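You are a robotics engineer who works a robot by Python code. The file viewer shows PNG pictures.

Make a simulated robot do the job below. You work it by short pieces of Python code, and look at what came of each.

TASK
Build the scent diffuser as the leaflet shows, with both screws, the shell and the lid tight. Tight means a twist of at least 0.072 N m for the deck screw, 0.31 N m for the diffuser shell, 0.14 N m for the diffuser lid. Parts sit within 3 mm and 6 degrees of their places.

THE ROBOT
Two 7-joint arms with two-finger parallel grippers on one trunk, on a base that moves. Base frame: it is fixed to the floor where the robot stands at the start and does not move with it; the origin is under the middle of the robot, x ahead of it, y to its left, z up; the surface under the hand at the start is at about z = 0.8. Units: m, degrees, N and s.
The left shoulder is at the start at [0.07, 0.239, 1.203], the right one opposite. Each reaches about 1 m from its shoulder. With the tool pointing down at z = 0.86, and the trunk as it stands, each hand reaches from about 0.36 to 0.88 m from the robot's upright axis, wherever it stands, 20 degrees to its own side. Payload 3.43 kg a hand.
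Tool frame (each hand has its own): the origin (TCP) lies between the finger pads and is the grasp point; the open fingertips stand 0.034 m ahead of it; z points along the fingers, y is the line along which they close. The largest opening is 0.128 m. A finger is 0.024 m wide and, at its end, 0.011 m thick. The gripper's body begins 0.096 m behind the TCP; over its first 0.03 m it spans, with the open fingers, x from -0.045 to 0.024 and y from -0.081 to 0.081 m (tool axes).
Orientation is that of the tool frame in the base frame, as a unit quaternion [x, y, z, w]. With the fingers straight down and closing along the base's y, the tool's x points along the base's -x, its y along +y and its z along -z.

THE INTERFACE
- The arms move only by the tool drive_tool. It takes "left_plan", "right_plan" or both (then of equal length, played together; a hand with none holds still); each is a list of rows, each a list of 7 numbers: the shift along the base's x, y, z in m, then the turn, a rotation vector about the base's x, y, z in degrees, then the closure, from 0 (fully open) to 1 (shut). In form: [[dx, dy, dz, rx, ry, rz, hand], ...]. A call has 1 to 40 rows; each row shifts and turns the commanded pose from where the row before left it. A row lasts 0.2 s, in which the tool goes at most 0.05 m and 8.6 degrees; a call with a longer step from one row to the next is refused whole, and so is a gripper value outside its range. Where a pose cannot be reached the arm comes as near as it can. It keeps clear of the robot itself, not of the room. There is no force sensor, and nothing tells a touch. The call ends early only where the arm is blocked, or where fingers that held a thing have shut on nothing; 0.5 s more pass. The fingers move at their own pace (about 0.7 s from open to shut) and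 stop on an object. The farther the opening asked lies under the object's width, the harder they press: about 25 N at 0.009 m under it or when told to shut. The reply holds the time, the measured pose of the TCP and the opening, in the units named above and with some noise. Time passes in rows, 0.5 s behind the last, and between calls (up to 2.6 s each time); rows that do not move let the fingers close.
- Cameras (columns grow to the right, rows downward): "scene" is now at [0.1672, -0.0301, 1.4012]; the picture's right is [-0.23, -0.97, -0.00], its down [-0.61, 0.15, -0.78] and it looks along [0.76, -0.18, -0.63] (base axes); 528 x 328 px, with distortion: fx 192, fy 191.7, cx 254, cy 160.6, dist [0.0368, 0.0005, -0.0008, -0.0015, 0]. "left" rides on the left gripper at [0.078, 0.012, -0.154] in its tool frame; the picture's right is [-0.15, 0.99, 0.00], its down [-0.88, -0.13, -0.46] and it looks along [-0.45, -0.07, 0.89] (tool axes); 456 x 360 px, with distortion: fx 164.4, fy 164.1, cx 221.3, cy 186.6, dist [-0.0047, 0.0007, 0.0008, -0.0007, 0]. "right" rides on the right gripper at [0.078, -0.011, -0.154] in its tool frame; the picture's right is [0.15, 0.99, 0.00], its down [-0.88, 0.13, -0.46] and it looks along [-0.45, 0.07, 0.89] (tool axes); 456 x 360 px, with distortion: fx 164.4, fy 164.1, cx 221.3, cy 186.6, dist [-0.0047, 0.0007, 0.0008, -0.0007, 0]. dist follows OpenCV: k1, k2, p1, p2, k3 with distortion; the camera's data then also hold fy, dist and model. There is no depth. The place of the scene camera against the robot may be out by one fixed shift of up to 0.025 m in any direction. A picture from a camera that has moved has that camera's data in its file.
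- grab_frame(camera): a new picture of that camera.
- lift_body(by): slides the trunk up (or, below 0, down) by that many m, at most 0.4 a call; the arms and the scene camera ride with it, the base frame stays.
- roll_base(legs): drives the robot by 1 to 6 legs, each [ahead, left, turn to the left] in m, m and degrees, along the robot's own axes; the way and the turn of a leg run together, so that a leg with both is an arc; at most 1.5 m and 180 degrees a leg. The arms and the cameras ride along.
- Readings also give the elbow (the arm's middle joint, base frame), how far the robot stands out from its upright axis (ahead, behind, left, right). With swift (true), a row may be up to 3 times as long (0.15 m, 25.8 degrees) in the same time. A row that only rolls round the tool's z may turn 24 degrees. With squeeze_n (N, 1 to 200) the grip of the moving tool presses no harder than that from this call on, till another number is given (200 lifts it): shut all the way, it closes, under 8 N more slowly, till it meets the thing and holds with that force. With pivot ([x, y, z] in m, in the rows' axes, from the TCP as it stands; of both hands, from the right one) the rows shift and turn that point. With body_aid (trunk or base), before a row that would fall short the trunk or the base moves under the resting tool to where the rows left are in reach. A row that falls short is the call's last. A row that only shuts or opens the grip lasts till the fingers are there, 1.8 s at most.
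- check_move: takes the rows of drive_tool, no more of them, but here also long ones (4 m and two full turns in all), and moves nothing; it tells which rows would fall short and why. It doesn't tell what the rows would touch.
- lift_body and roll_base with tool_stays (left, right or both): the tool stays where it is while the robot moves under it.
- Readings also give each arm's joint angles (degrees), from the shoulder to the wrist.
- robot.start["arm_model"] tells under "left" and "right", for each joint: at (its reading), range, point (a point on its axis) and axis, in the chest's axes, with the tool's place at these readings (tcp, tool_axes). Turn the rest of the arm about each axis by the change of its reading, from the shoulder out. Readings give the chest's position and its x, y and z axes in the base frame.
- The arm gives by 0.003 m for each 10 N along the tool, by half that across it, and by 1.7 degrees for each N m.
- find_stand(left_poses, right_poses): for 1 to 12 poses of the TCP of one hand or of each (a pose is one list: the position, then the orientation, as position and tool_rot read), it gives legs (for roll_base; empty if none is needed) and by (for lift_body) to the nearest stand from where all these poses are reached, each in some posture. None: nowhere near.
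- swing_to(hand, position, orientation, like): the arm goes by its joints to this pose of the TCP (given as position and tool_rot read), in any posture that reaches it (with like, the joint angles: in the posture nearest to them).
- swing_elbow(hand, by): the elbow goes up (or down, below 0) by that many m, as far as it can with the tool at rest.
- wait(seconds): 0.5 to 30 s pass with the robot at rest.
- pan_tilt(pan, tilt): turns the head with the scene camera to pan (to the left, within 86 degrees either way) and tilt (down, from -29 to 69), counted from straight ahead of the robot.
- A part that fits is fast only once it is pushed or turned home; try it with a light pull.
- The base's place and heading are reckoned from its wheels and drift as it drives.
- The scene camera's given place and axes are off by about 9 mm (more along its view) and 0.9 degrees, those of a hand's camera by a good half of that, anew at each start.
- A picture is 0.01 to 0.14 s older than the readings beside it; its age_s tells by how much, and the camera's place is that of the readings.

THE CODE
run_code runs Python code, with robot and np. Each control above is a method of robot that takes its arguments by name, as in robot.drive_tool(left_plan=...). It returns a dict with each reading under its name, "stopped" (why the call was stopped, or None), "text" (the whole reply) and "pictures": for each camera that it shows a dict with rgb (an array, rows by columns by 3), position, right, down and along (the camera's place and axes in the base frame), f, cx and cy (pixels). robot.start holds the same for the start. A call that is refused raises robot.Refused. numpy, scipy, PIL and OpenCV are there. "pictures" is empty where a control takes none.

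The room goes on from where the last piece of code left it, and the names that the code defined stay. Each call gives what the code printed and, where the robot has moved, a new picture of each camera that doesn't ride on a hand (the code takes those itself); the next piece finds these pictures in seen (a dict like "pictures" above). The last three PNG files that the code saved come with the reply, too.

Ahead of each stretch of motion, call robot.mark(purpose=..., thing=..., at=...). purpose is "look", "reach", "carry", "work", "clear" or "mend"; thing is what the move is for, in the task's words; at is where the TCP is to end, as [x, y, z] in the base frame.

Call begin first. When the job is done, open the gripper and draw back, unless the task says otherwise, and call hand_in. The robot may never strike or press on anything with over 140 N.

Request:
begin()

```text
The code runs in /workdir/runs/start0.
t: 0.0
left_position: [0.6112, -0.0432, 1.0679]
left_tool_rot: [-0.001, 1.0, 0.002, -0.001]
left_width: 0.1279
left_joint angles: [83.8, 5.3, -63.8, 84.3, 80.4, -114.5, 75.5]
left_elbow: [0.5016, 0.248, 1.1697]
right_position: [0.4245, -0.556, 1.0479]
right_tool_rot: [0.001, 1.0, 0.0, -0.001]
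right_width: 0.1278
right_joint angles: [1.6, 102.2, 0.9, 114.1, 102.0, -87.2, 23.7]
right_elbow: [0.1015, -0.6597, 1.2979]
trunk travel left (down, up): [-0.683, 0.257]
robot x, y, heading: [0.0001, 0.0017, -0.0]
stands out: [0.66, 0.299, 0.324, 0.739]
chest position: [0.0038, -0.003, 1.2025]
chest axes: [[1.0, 0.0, -0.0035], [0.0, 1.0, 0.0022], [0.0035, -0.0022, 1.0]]
head pan, tilt: [-13.5, 38.6]
at 0 s; pictures: scene
```

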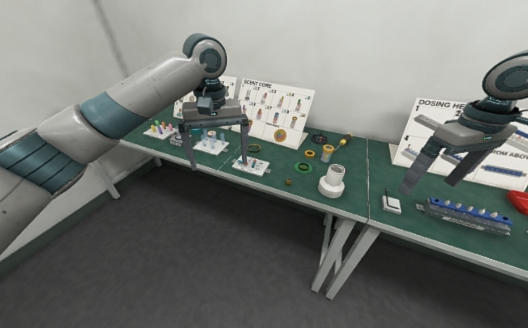

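```python
from PIL import Image
import cv2, json
print(robot.start.keys())
print(robot.start["arm_model"])
def save(p,name,scale=3,crop=None):
    im=p['rgb'] if isinstance(p,dict) else p
    if crop: im=im[crop[1]:crop[3],crop[0]:crop[2]]
    im=cv2.resize(im,None,fx=scale,fy=scale,interpolation=cv2.INTER_CUBIC)
    Image.fromarray(im).save(name)
P={}
for c in ['scene','left','right']:
    r=robot.grab_frame(camera=c)
    P[c]=r['pictures'][c]
    print({k:v for k,v in P[c].items() if k!='rgb'})
    save(P[c],c+'.png')
print(r.keys())
```

```text
dict_keys(['stopped', 'text', 't', 'left_position', 'left_tool_rot', 'left_width', 'left_joint angles', 'left_elbow', 'right_position', 'right_tool_rot', 'right_width', 'right_joint angles', 'right_elbow', 'trunk travel left (down, up)', 'robot x, y, heading', 'stands out', 'chest position', 'chest axes', 'head pan, tilt', 'pictures', 'arm_model'])
{'left': {'at': [83.84, 5.3, -63.85, 84.3, 80.44, -114.52, 75.47], 'range': [[-66.0, 170.0], [-23.0, 147.0], [-147.0, 147.0], [2.0, 144.0], [-164.0, 164.0], [-115.0, 115.0], [-172.0, 172.0]], 'point': [[0.0657, 0.166, 0.0002], [0.0657, 0.2421, 0.0001], [0.193, 0.254, -0.0133], [0.4942, 0.2525, -0.0302], [0.5503, 0.1636, 0.0102], [0.602, -0.0376, 0.1061], [0.6023, -0.0378, 0.0511]], 'axis': [[0.0, -1.0, 0.0022], [0.1038, 0.0022, 0.9946], [-0.9903, -0.0921, 0.1036], [-0.0527, -0.4409, -0.896], [-0.226, 0.8793, -0.4193], [-0.968, -0.251, -0.0048], [-0.0059, 0.0034, 1.0]], 'slides': [False, False, False, False, False, False, False], 'tcp': [0.6034, -0.0384, -0.1299], 'tool_axes': [[-1.0, -0.0002, -0.0059], [-0.0002, 1.0, -0.0034], [0.0059, -0.0034, -1.0]]}, 'right': {'at': [1.63, 102.19, 0.88, 114.05, 102.04, -87.23, 23.69], 'range': [[-66.0, 170.0], [-23.0, 147.0], [-147.0, 147.0], [2.0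, 144.0], [-164.0, 164.0], [-115.0, 115.0], [-172.0, 172.0]], 'point': [[0.0657, -0.1606, 0.001], [0.0657, -0.2368, 0.0011], [0.0649, -0.3623, 0.0285], [0.0955, -0.6552, 0.094], [0.2071, -0.641, 0.0963], [0.4165, -0.5492, 0.0862], [0.4168, -0.5494, 0.0312]], 'axis': [[0.0, -1.0, 0.0022], [-0.9995, -0.0001, -0.0319], [-0.0067, -0.977, 0.2133], [-0.0466, 0.2134, 0.9759], [0.9149, 0.4012, -0.0441], [0.4018, -0.9157, 0.0056], [0.0061, -0.0034, -1.0]], 'slides': [False, False, False, False, False, False, False], 'tcp': [0.418, -0.55, -0.1498], 'tool_axes': [[-1.0, -0.0001, -0.0061], [-0.0001, 1.0, -0.0034], [0.0061, -0.0034, -1.0]]}}
{'position': array([ 0.1672, -0.0301,  1.4012]), 'right': array([-0.2336, -0.9723, -0.0013]), 'down': array([-0.6096,  0.1475, -0.7788]), 'along': array([ 0.7575, -0.1811, -0.6272]), 'f': 192.0, 'cx': 254.0, 'cy': 160.6, 'fy': 191.7, 'dist': array([ 0.0368,  0.0005, -0.0008, -0.0015,  0.    ]), 'model': 'radial', 'age_s': 0.118}
{'position': array([ 0.5327, -0.0323,  1.2224]), 'right': array([0.1456, 0.9894, 0.0013]), 'down': array([ 0.8814, -0.1303,  0.4541]), 'along': array([ 0.4494, -0.065 , -0.8909]), 'f': 164.4, 'cx': 221.3, 'cy': 186.6, 'fy': 164.1, 'dist': array([-0.0047,  0.0007,  0.0008, -0.0007,  0.    ]), 'model': 'radial', 'age_s': 0.127}
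{'position': array([ 0.3494, -0.5667,  1.2011]), 'right': array([-1.459e-01,  9.893e-01,  7.000e-04]), 'down': array([0.881 , 0.1296, 0.4548]), 'along': array([ 0.4499,  0.067 , -0.8906]), 'f': 164.4, 'cx': 221.3, 'cy': 186.6, 'fy': 164.1, 'dist': array([-0.0047,  0.0007,  0.0008, -0.0007,  0.    ]), 'model': 'radial', 'age_s': 0.125}
dict_keys(['stopped', 'text', 'taken', 'pictures'])
at 0 s; pictures: scene.png, left.png, right.png
```

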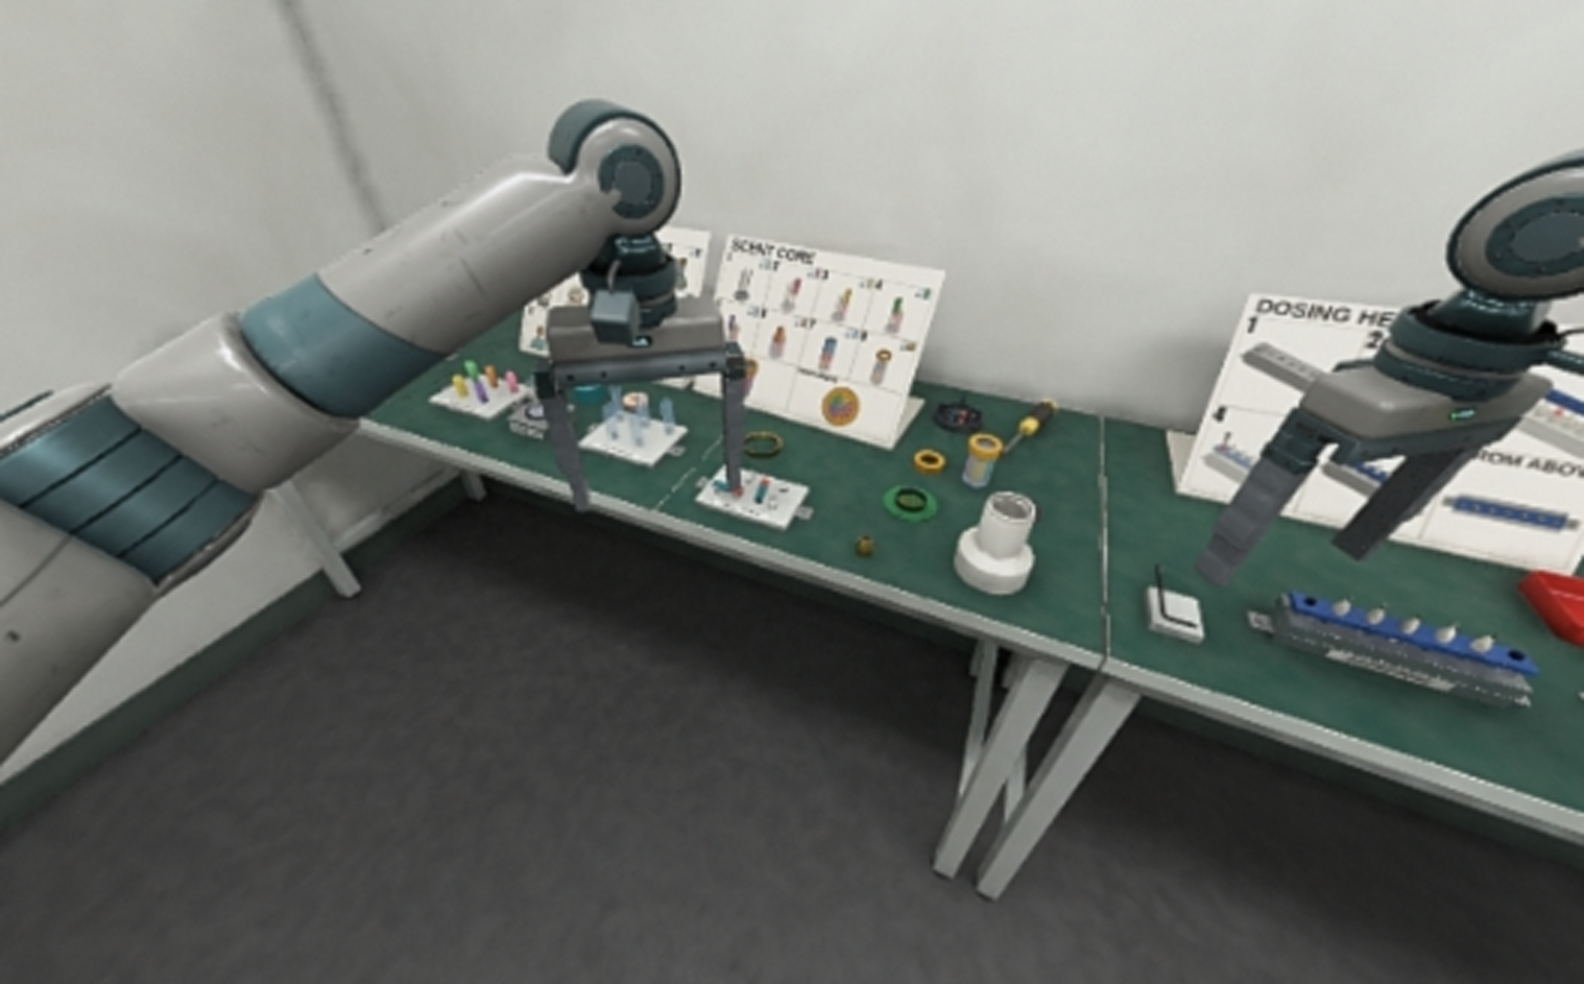

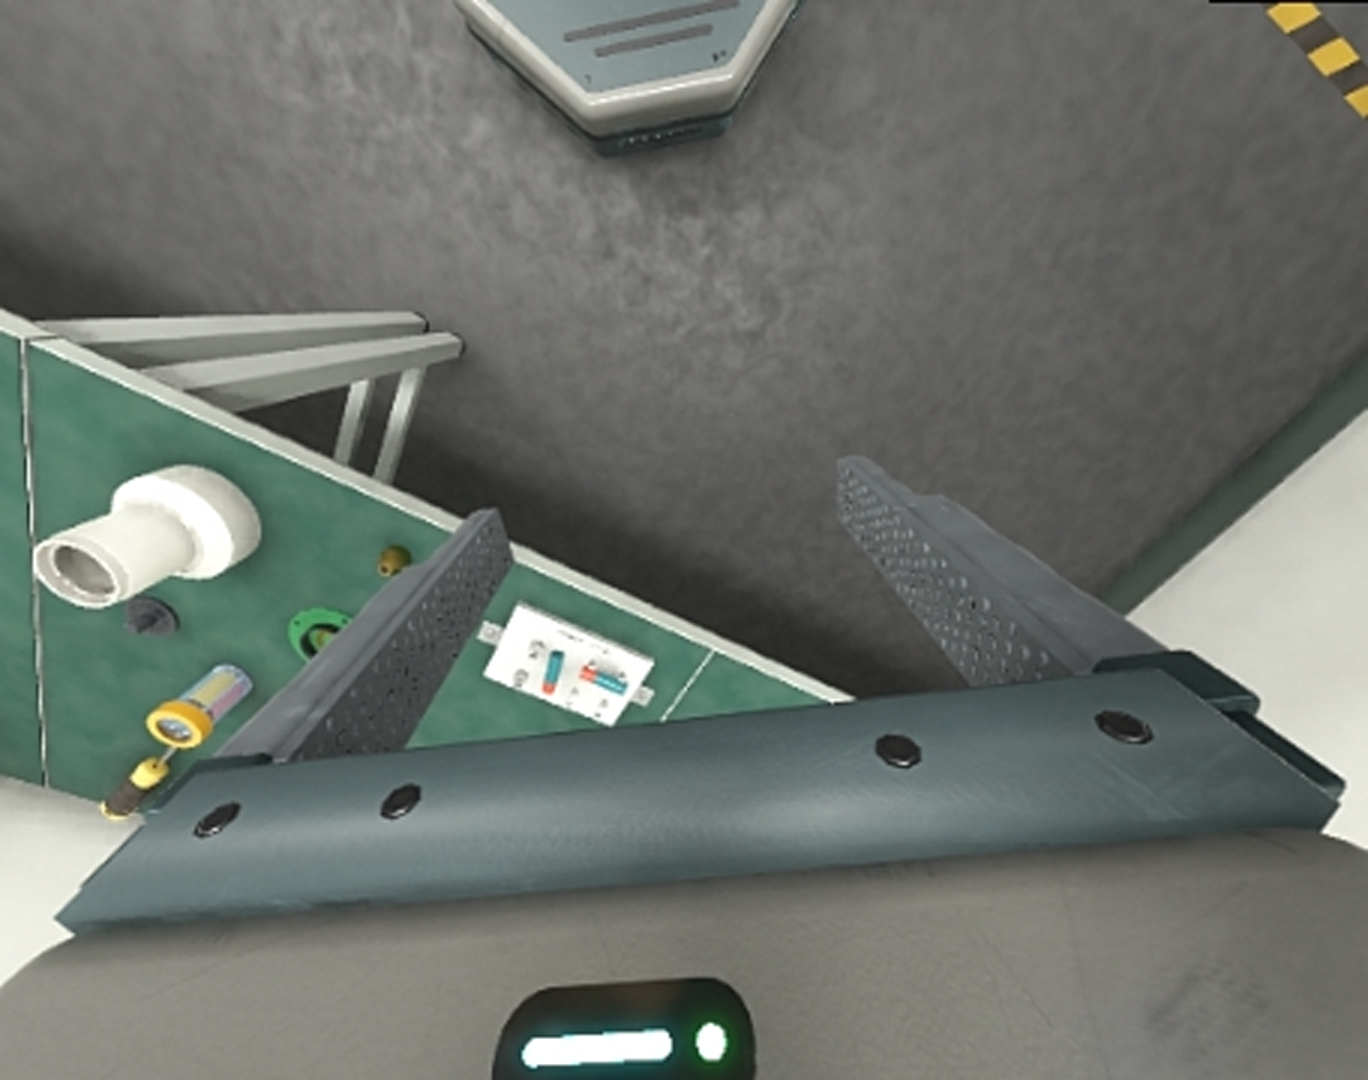

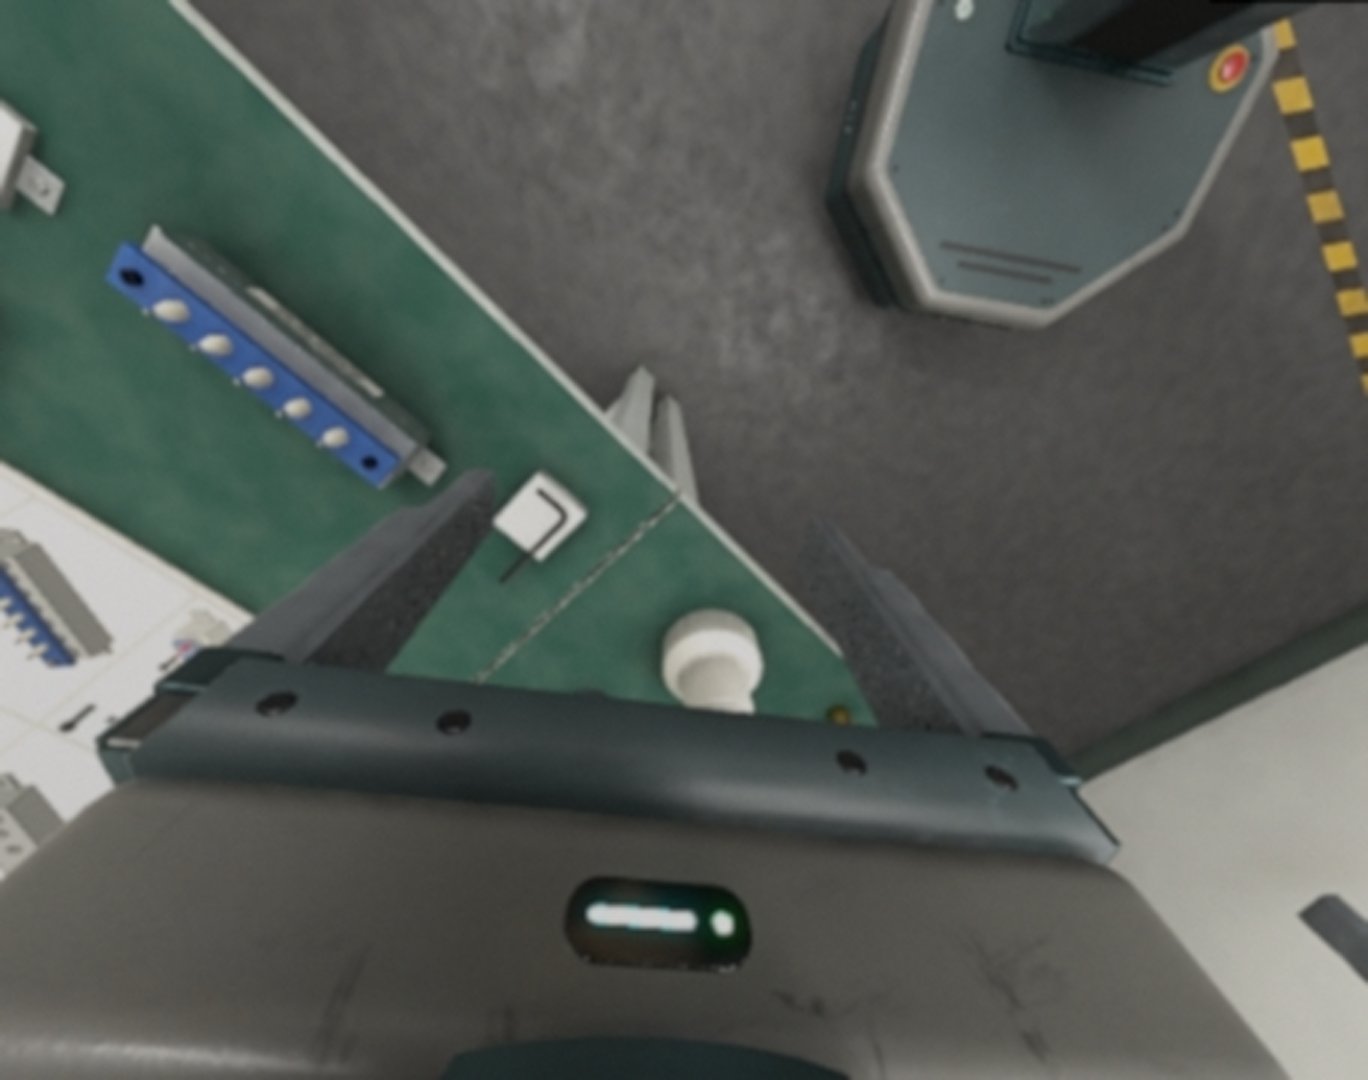

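```python
from scipy.spatial.transform import Rotation as Rot
np.set_printoptions(precision=4,suppress=True,linewidth=150)
def Kof(p): return np.array([[p['f'],0,p['cx']],[0,p.get('fy',p['f']),p['cy']],[0,0,1.]])
def Rof(p): return np.array([p['right'],p['down'],p['along']])  # world->cam
def ray(p,u,v):
    x=cv2.undistortPoints(np.array([[[u,v]]],float),Kof(p),np.array(p['dist'],float))[0,0]
    d=Rof(p).T@np.array([x[0],x[1],1.]); return d/np.linalg.norm(d)
def onz(p,u,v,z=0.8):
    d=ray(p,u,v); o=np.array(p['position']); return o+d*(z-o[2])/d[2]
def proj(p,X):
    X=np.atleast_2d(np.array(X,float)); Xc=(X-np.array(p['position']))@Rof(p).T
    uv,_=cv2.projectPoints(Xc,np.zeros(3),np.zeros(3),Kof(p),np.array(p['dist'],float))
    return uv[:,0]
def tri(obs):
    A=np.zeros((3,3));b=np.zeros(3)
    for p,u,v in obs:
        d=ray(p,u,v);M=np.eye(3)-np.outer(d,d);A+=M;b+=M@np.array(p['position'])
    X=np.linalg.solve(A,b)
    return X,[np.round(proj(p,X)[0]-[u,v],1) for p,u,v in obs]
def grab(c,n=6):
    ps=[robot.grab_frame(camera=c)['pictures'][c] for i in range(n)]
    p=dict(ps[-1]); p['f32']=np.mean([q['rgb'].astype(np.float32) for q in ps],0); p['rgb']=np.clip(p['f32']+.5,0,255).astype(np.uint8)
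    for k in ['position','right','down','along']: p[k]=np.mean([q[k] for q in ps],0)
    p['sd']=np.std([q['position'] for q in ps],0)
    return p
def u3(x,s=3): return (x+.5)/s-.5
S=P['scene']
for n,(u,v) in dict(edgeL=(365,420),edgeM=(655,512),edgeS=(1105,660),edgeR=(1580,810),back=(1101,417),shell=(993,570),tray=(755,500),tray2=(635,440),tray3=(480,400),fix=(530,425),leafR=(890,447),leafL=(522,352),deck=(910,503),sd=(1040,415),black=(958,418)).items():
    print(n,onz(S,u3(u),u3(v)))
print(tri([(S,u3(864),u3(546)),(P['left'],u3(393),u3(560)),(P['right'],u3(838),u3(716))]))
print(tri([(S,u3(1105),u3(660)),(P['left'],u3(24),u3(338)),(P['right'],u3(682),u3(494))]))
import time
t=time.time(); p=grab('scene',10); print(time.time()-t, p['sd'])
save(p,'a.png',7,(130,60,370,210))
```

```text
edgeL [1.2526 0.4806 0.8   ]
edgeM [ 0.8621 -0.0226  0.8   ]
edgeS [ 0.4696 -0.521   0.8   ]
edgeR [ 0.2384 -0.8319  0.8   ]
back [ 0.936  -0.8788  0.8   ]
shell [ 0.6291 -0.47    0.8   ]
tray [ 0.8535 -0.1809  0.8   ]
tray2 [ 1.0698 -0.0054  0.8   ]
tray3 [1.2833 0.2846 0.8   ]
fix [1.1656 0.1826 0.8   ]
leafR [ 0.9395 -0.45    0.8   ]
leafL [1.4876 0.2206 0.8   ]
deck [ 0.7883 -0.4191  0.8   ]
sd [ 0.9703 -0.7722  0.8   ]
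black [ 0.9984 -0.6151  0.8   ]
(array([ 0.7118, -0.3187,  0.7995]), [array([1.5, 0.4]), array([1.6, 1.4]), array([ 1. , -0.2])])
(array([ 0.4795, -0.5306,  0.796 ]), [array([ 0. , -2.2]), array([2.3, 0.7]), array([ 0.7, -3. ])])
2.4538795948028564 [0. 0. 0.]
at 0 s; pictures: a.png
```

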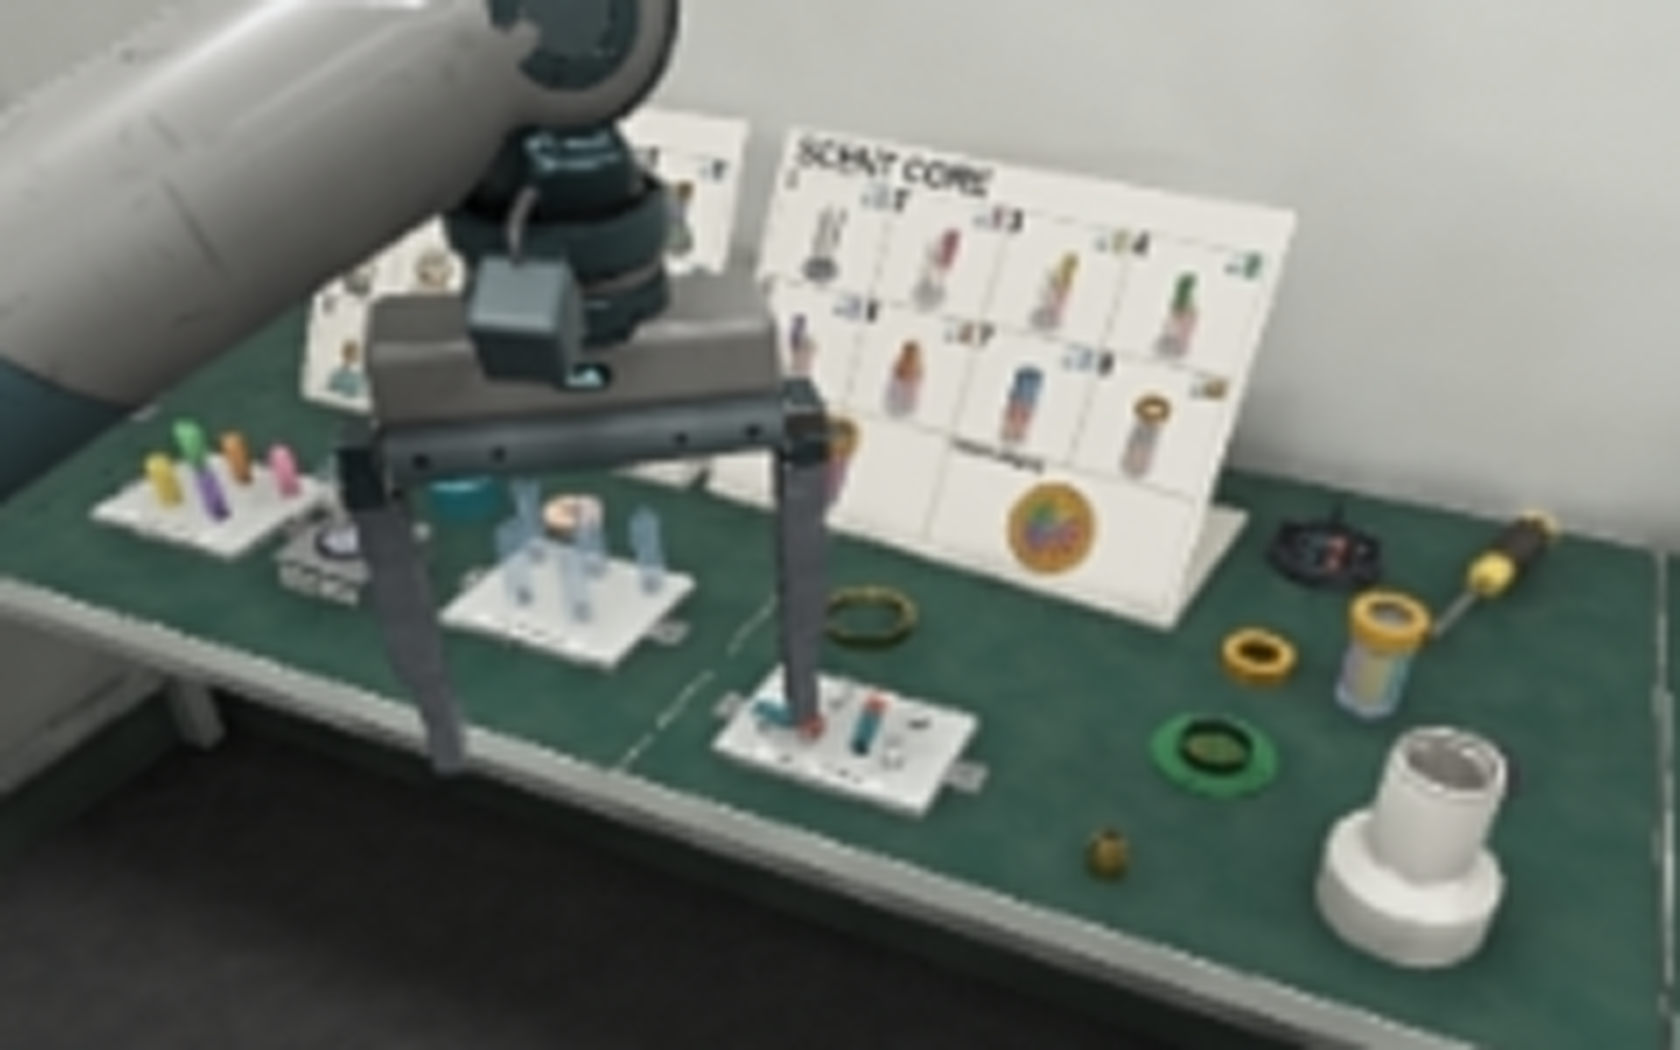

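```python
TH=np.radians(-38.0)
RB=np.array([[np.cos(TH),-np.sin(TH),0],[np.sin(TH),np.cos(TH),0],[0,0,1]])  # bench->world
def W(x): return np.array(x,float)@RB.T
def B(x): return np.array(x,float)@RB
L=P['left']
for u,v in [(1085,600),(1368,335)]: print('wall',B(onz(L,u3(u),u3(v),0)))
for u,v in [(0,880),(300,640),(490,505)]: print('wall',B(onz(S,u3(u),u3(v),0)))
for u,v in [(24,338),(715,652),(830,700)]: print('edge',B(onz(L,u3(u),u3(v))))
for u,v in [(175,0),(682,494),(835,655)]: print('edge',B(onz(P['right'],u3(u),u3(v))))
for u,v in [(585,130),(730,100)]: print('base',(onz(L,u3(u),u3(v),0.25)))
print(robot.start['text'])
```

```text
wall [0.4862 1.7406 0.    ]
wall [-0.3145  1.7178  0.    ]
wall [-0.0596  1.6651  0.    ]
wall [0.5404 1.7021 0.    ]
wall [1.2004 1.66   0.    ]
edge [ 0.703  -0.1237  0.8   ]
edge [0.6949 0.5095 0.8   ]
edge [0.6878 0.658  0.8   ]
edge [ 0.7179 -0.5436  0.8   ]
edge [ 0.7105 -0.1193  0.8   ]
edge [0.7145 0.1137 0.8   ]
base [ 0.2693 -0.1158  0.25  ]
base [0.2662 0.1076 0.25  ]
t: 0.0
left_position: [0.6112, -0.0432, 1.0679]
left_tool_rot: [-0.001, 1.0, 0.002, -0.001]
left_width: 0.1279
left_joint angles: [83.8, 5.3, -63.8, 84.3, 80.4, -114.5, 75.5]
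left_elbow: [0.5016, 0.248, 1.1697]
right_position: [0.4245, -0.556, 1.0479]
right_tool_rot: [0.001, 1.0, 0.0, -0.001]
right_width: 0.1278
right_joint angles: [1.6, 102.2, 0.9, 114.1, 102.0, -87.2, 23.7]
right_elbow: [0.1015, -0.6597, 1.2979]
trunk travel left (down, up): [-0.683, 0.257]
robot x, y, heading: [0.0001, 0.0017, -0.0]
stands out: [0.66, 0.299, 0.324, 0.739]
chest position: [0.0038, -0.003, 1.2025]
chest axes: [[1.0, 0.0, -0.0035], [0.0, 1.0, 0.0022], [0.0035, -0.0022, 1.0]]
head pan, tilt: [-13.5, 38.6]
at 0 s; pictures: none, as the robot has not moved
```

```python
def onplane(p,u,v,X0,n):
    d=ray(p,u,v); o=np.array(p['position']); return o+d*((np.array(X0)-o)@n)/(d@n)
top=B(onplane(S,u3(943),u3(270),W([1,0.224,0]),W([0,1,0])));print(top)
assert top[0]>1.03
ST=dict(robot.start)
def upd(r):
    for k,v in r.items():
        if k!='pictures': ST[k]=v
    if r.get('stopped'): print('STOPPED',r['stopped'])
    return r
def leg_to(a,b,hd=-38.0):
    x,y,h=ST['robot x, y, heading']
    T=W([a,b,0])[:2]-[x,y]; th=np.radians(hd-h)
    ang=-np.radians(h)-th/2
    v=np.array([[np.cos(ang),-np.sin(ang)],[np.sin(ang),np.cos(ang)]])@T/np.sinc(th/2/np.pi)
    return [float(v[0]),float(v[1]),float(hd-h)]
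lg=leg_to(0.32,0.6);print(lg)
robot.mark(purpose='reach',thing='scent diffuser kit',at=W([0.93,0.56,1.07]).tolist())
r=upd(robot.roll_base(legs=[lg]));print(r['text'])
r=upd(robot.pan_tilt(pan=0,tilt=50));print(r['pictures'].keys())
S1=grab('scene');save(S1,'a.png')
L1=grab('left');save(L1,'b.png')
R1=grab('right');save(R1,'c.png')
```

```text
[1.2619 0.224  1.038 ]
[0.5076182640810497, 0.47005727512627715, -38.0]
t: 4.2
left_position: [1.0639, -0.1493, 1.0689]
left_tool_rot: [0.335, 0.942, 0.001, -0.001]
left_width: 0.1279
left_joint angles: [83.8, 5.3, -63.9, 84.2, 80.5, -114.6, 75.4]
left_elbow: [1.1603, 0.1506, 1.1691]
right_position: [0.5966, -0.4294, 1.0463]
right_tool_rot: [0.335, 0.942, 0.001, -0.002]
right_width: 0.1278
right_joint angles: [1.3, 102.2, 1.1, 114.0, 102.1, -87.2, 23.7]
right_elbow: [0.278, -0.3036, 1.2977]
trunk travel left (down, up): [-0.683, 0.257]
robot x, y, heading: [0.6144, 0.271, -39.1]
stands out: [0.661, 0.299, 0.324, 0.738]
chest position: [0.6197, 0.2656, 1.2027]
chest axes: [[0.7754, -0.6315, -0.0039], [0.6315, 0.7754, 0.002], [0.0017, -0.004, 1.0]]
head pan, tilt: [-13.5, 38.6]
dict_keys([])
at 5 s; pictures: scene, a.png, b.png, c.png
```

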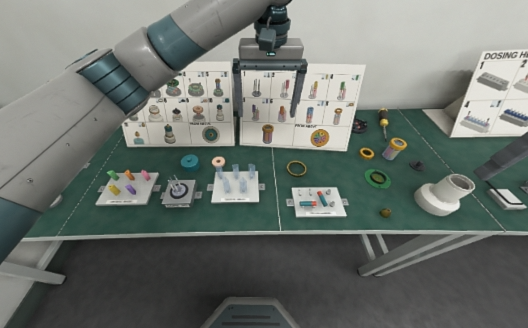

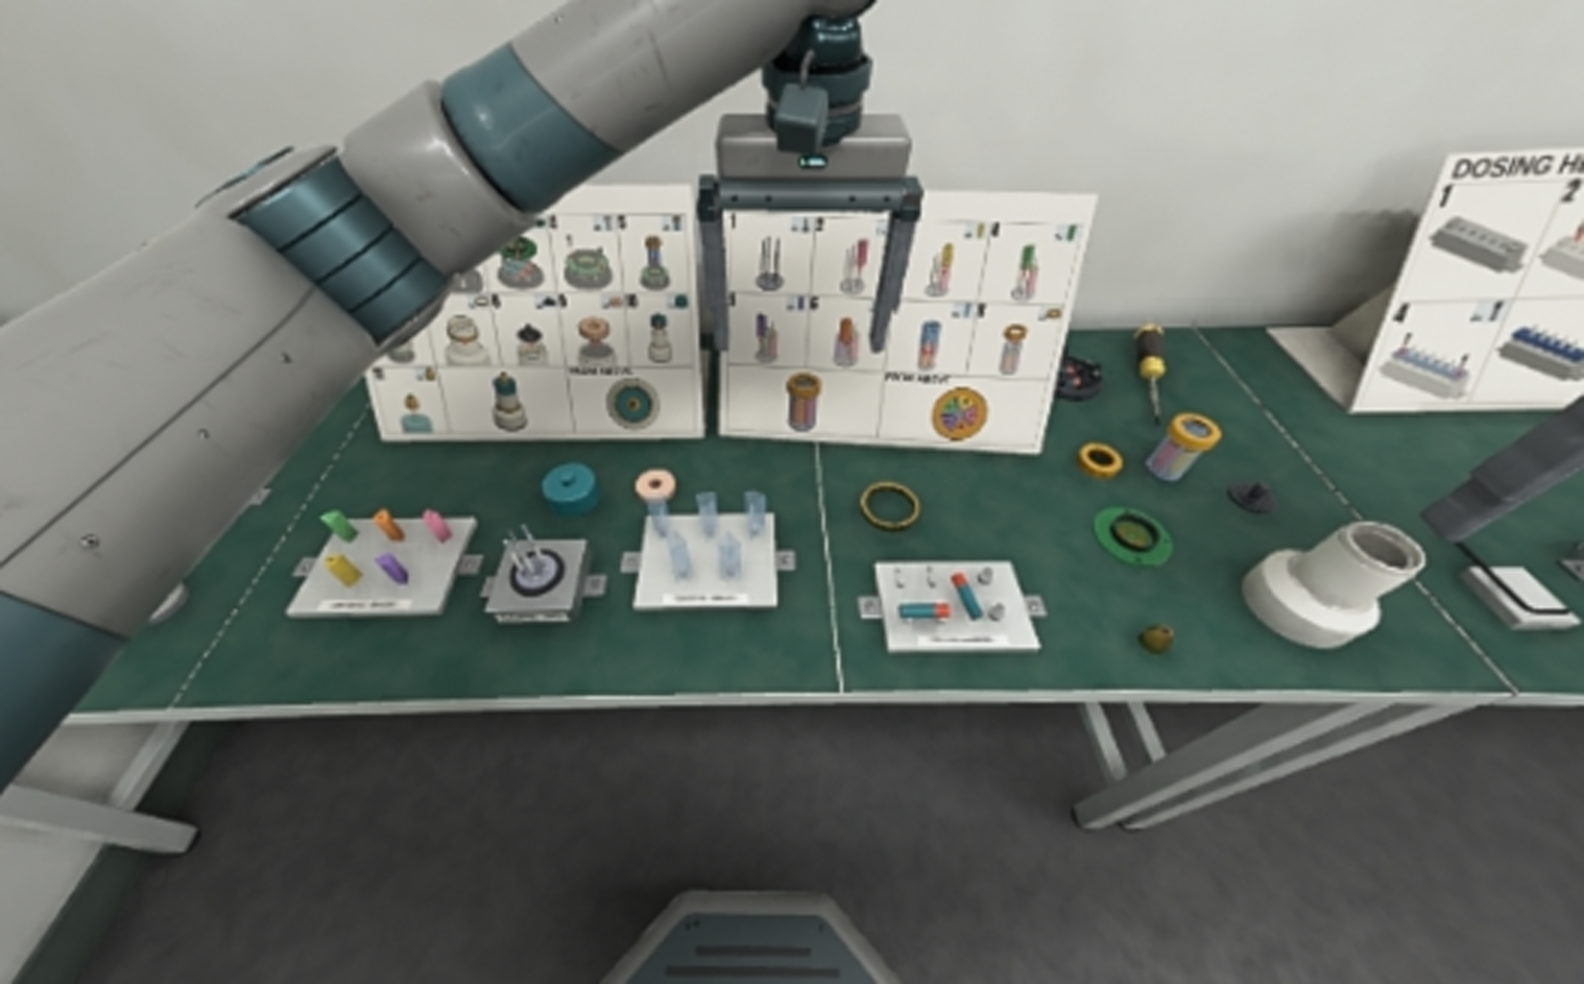

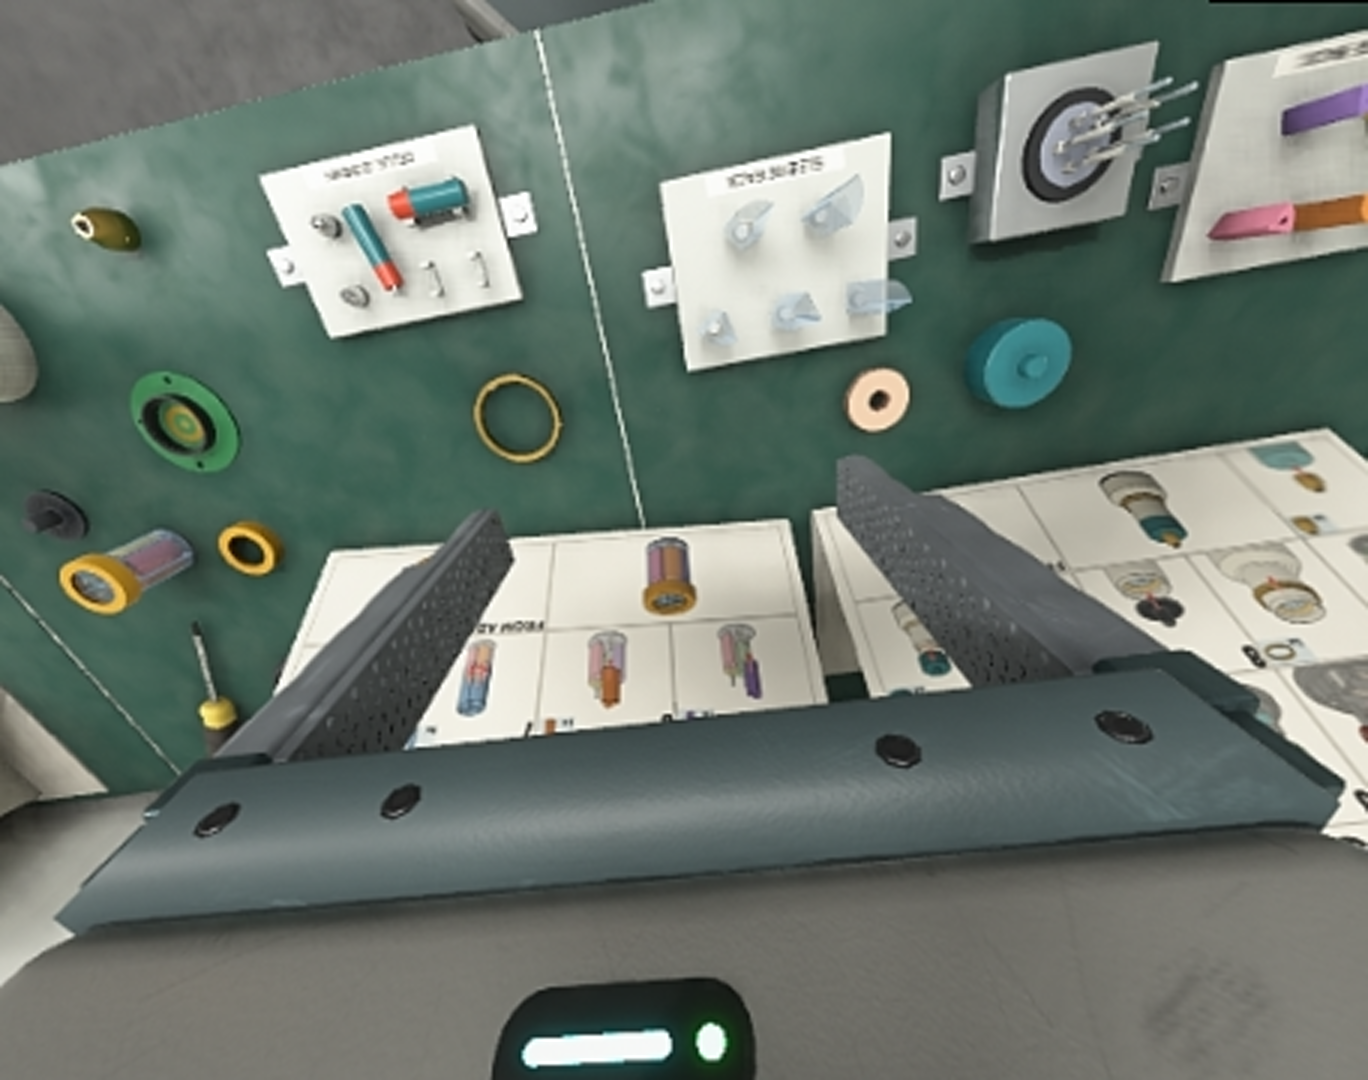

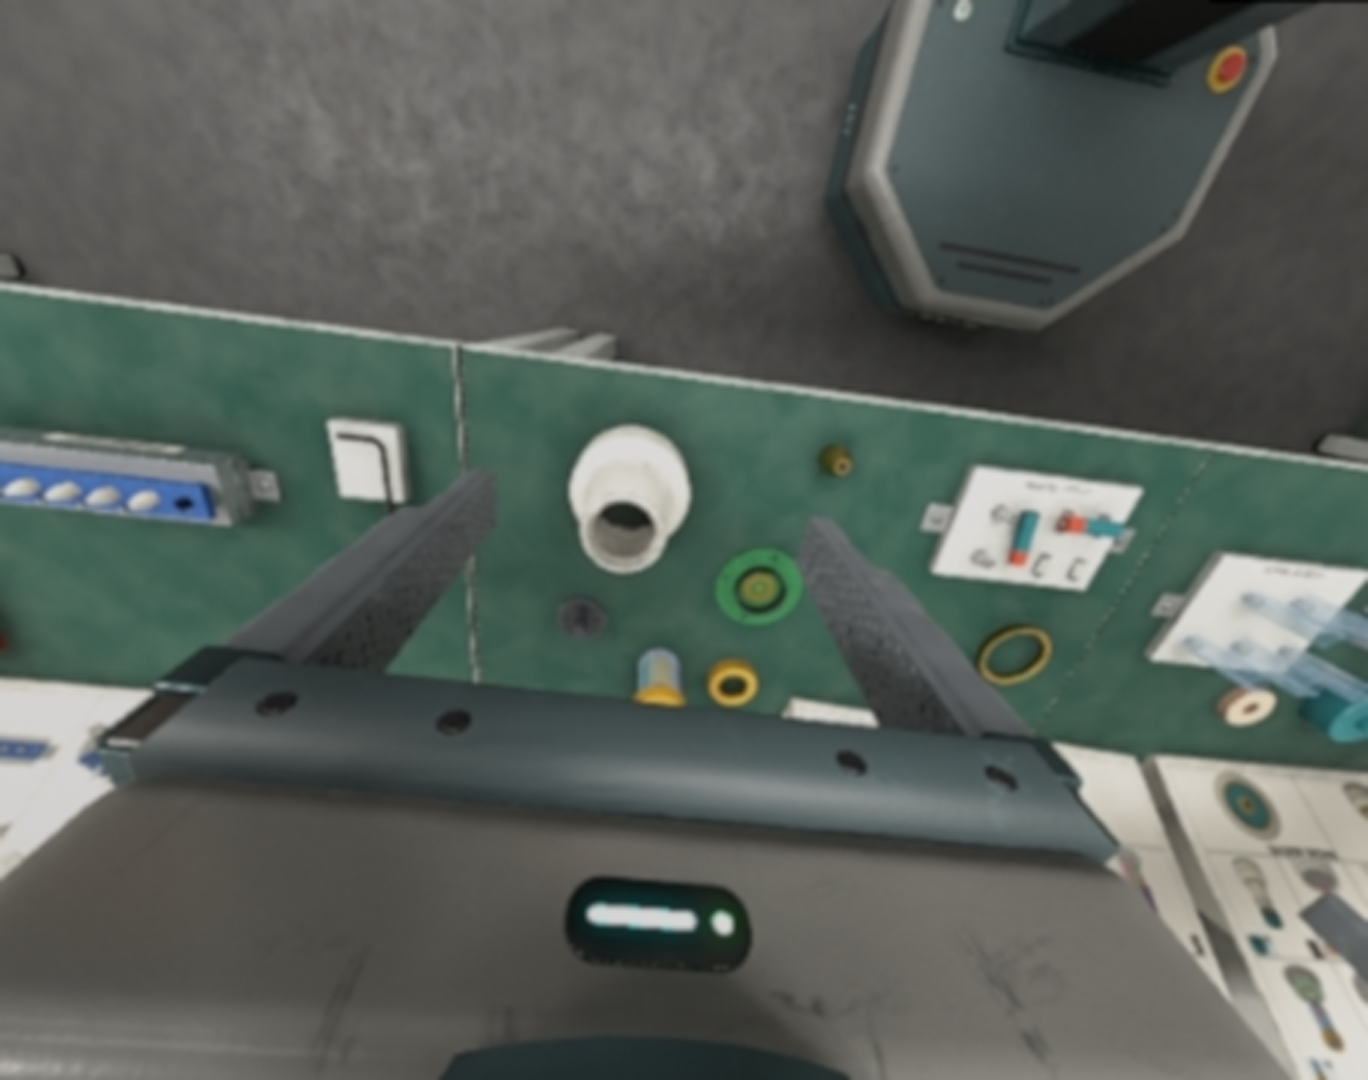

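```python
for u,v in [(175,710),(840,692),(1515,692)]: print('edge',B(onz(S1,u3(u),u3(v))))
for u,v in [(0,165),(537,32)]: print('edgeL',B(onz(L1,u3(u),u3(v))))
for u,v in [(0,287),(457,346),(1360,468)]: print('edgeR',B(onz(R1,u3(u),u3(v))))
bl=onz(S1,u3(381),u3(441));br=onz(S1,u3(704),u3(437));print(B(bl),B(br))
print(B(onz(L1,u3(1328),u3(430))),B(onz(L1,u3(813),u3(511))))
e=(bl-br)/np.linalg.norm(bl-br)
tr=onplane(S1,u3(697),u3(185),br,e);print(B(tr))
X,res=tri([(S1,u3(510),u3(402)),(L1,u3(1143),u3(508)),(R1,u3(1375),u3(820))][:2]);print(B(X),res)
X,res=tri([(S1,u3(530),u3(331)),(L1,u3(1160),u3(608))]);print(B(X),res)
X,res=tri([(S1,u3(846),u3(330)),(L1,u3(611),u3(685))]);print(B(X),res)
save(S1,'a.png',10,(110,55,250,155))
save(L1,'b.png',8,(0,30,200,210))
save(S1,'c.png',8,(280,100,490,230))
```

```text
edge [0.6876 1.1437 0.8   ]
edge [0.6829 0.5055 0.8   ]
edge [ 0.6781 -0.1397  0.8   ]
edgeL [0.6879 0.1161 0.8   ]
edgeL [0.6856 0.4975 0.8   ]
edgeR [ 0.6987 -0.4507  0.8   ]
edgeR [ 0.6978 -0.1304  0.8   ]
edgeR [0.6958 0.6149 0.8   ]
[1.0442 1.0974 0.8   ] [1.0431 0.6574 0.8   ]
[1.0366 1.0968 0.8   ] [1.0382 0.6569 0.8   ]
[1.2799 0.6568 1.0367]
[1.0579 0.9086 0.8541] [array([0.4, 0.4]), array([1.1, 0.5])]
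[1.0963 0.8646 0.9357] [array([0.7, 1. ]), array([2.3, 1.4])]
[1.092  0.4683 0.9391] [array([-0.1,  0. ]), array([-0.2,  0.1])]
at 5 s; pictures: a.png, b.png, c.png
```

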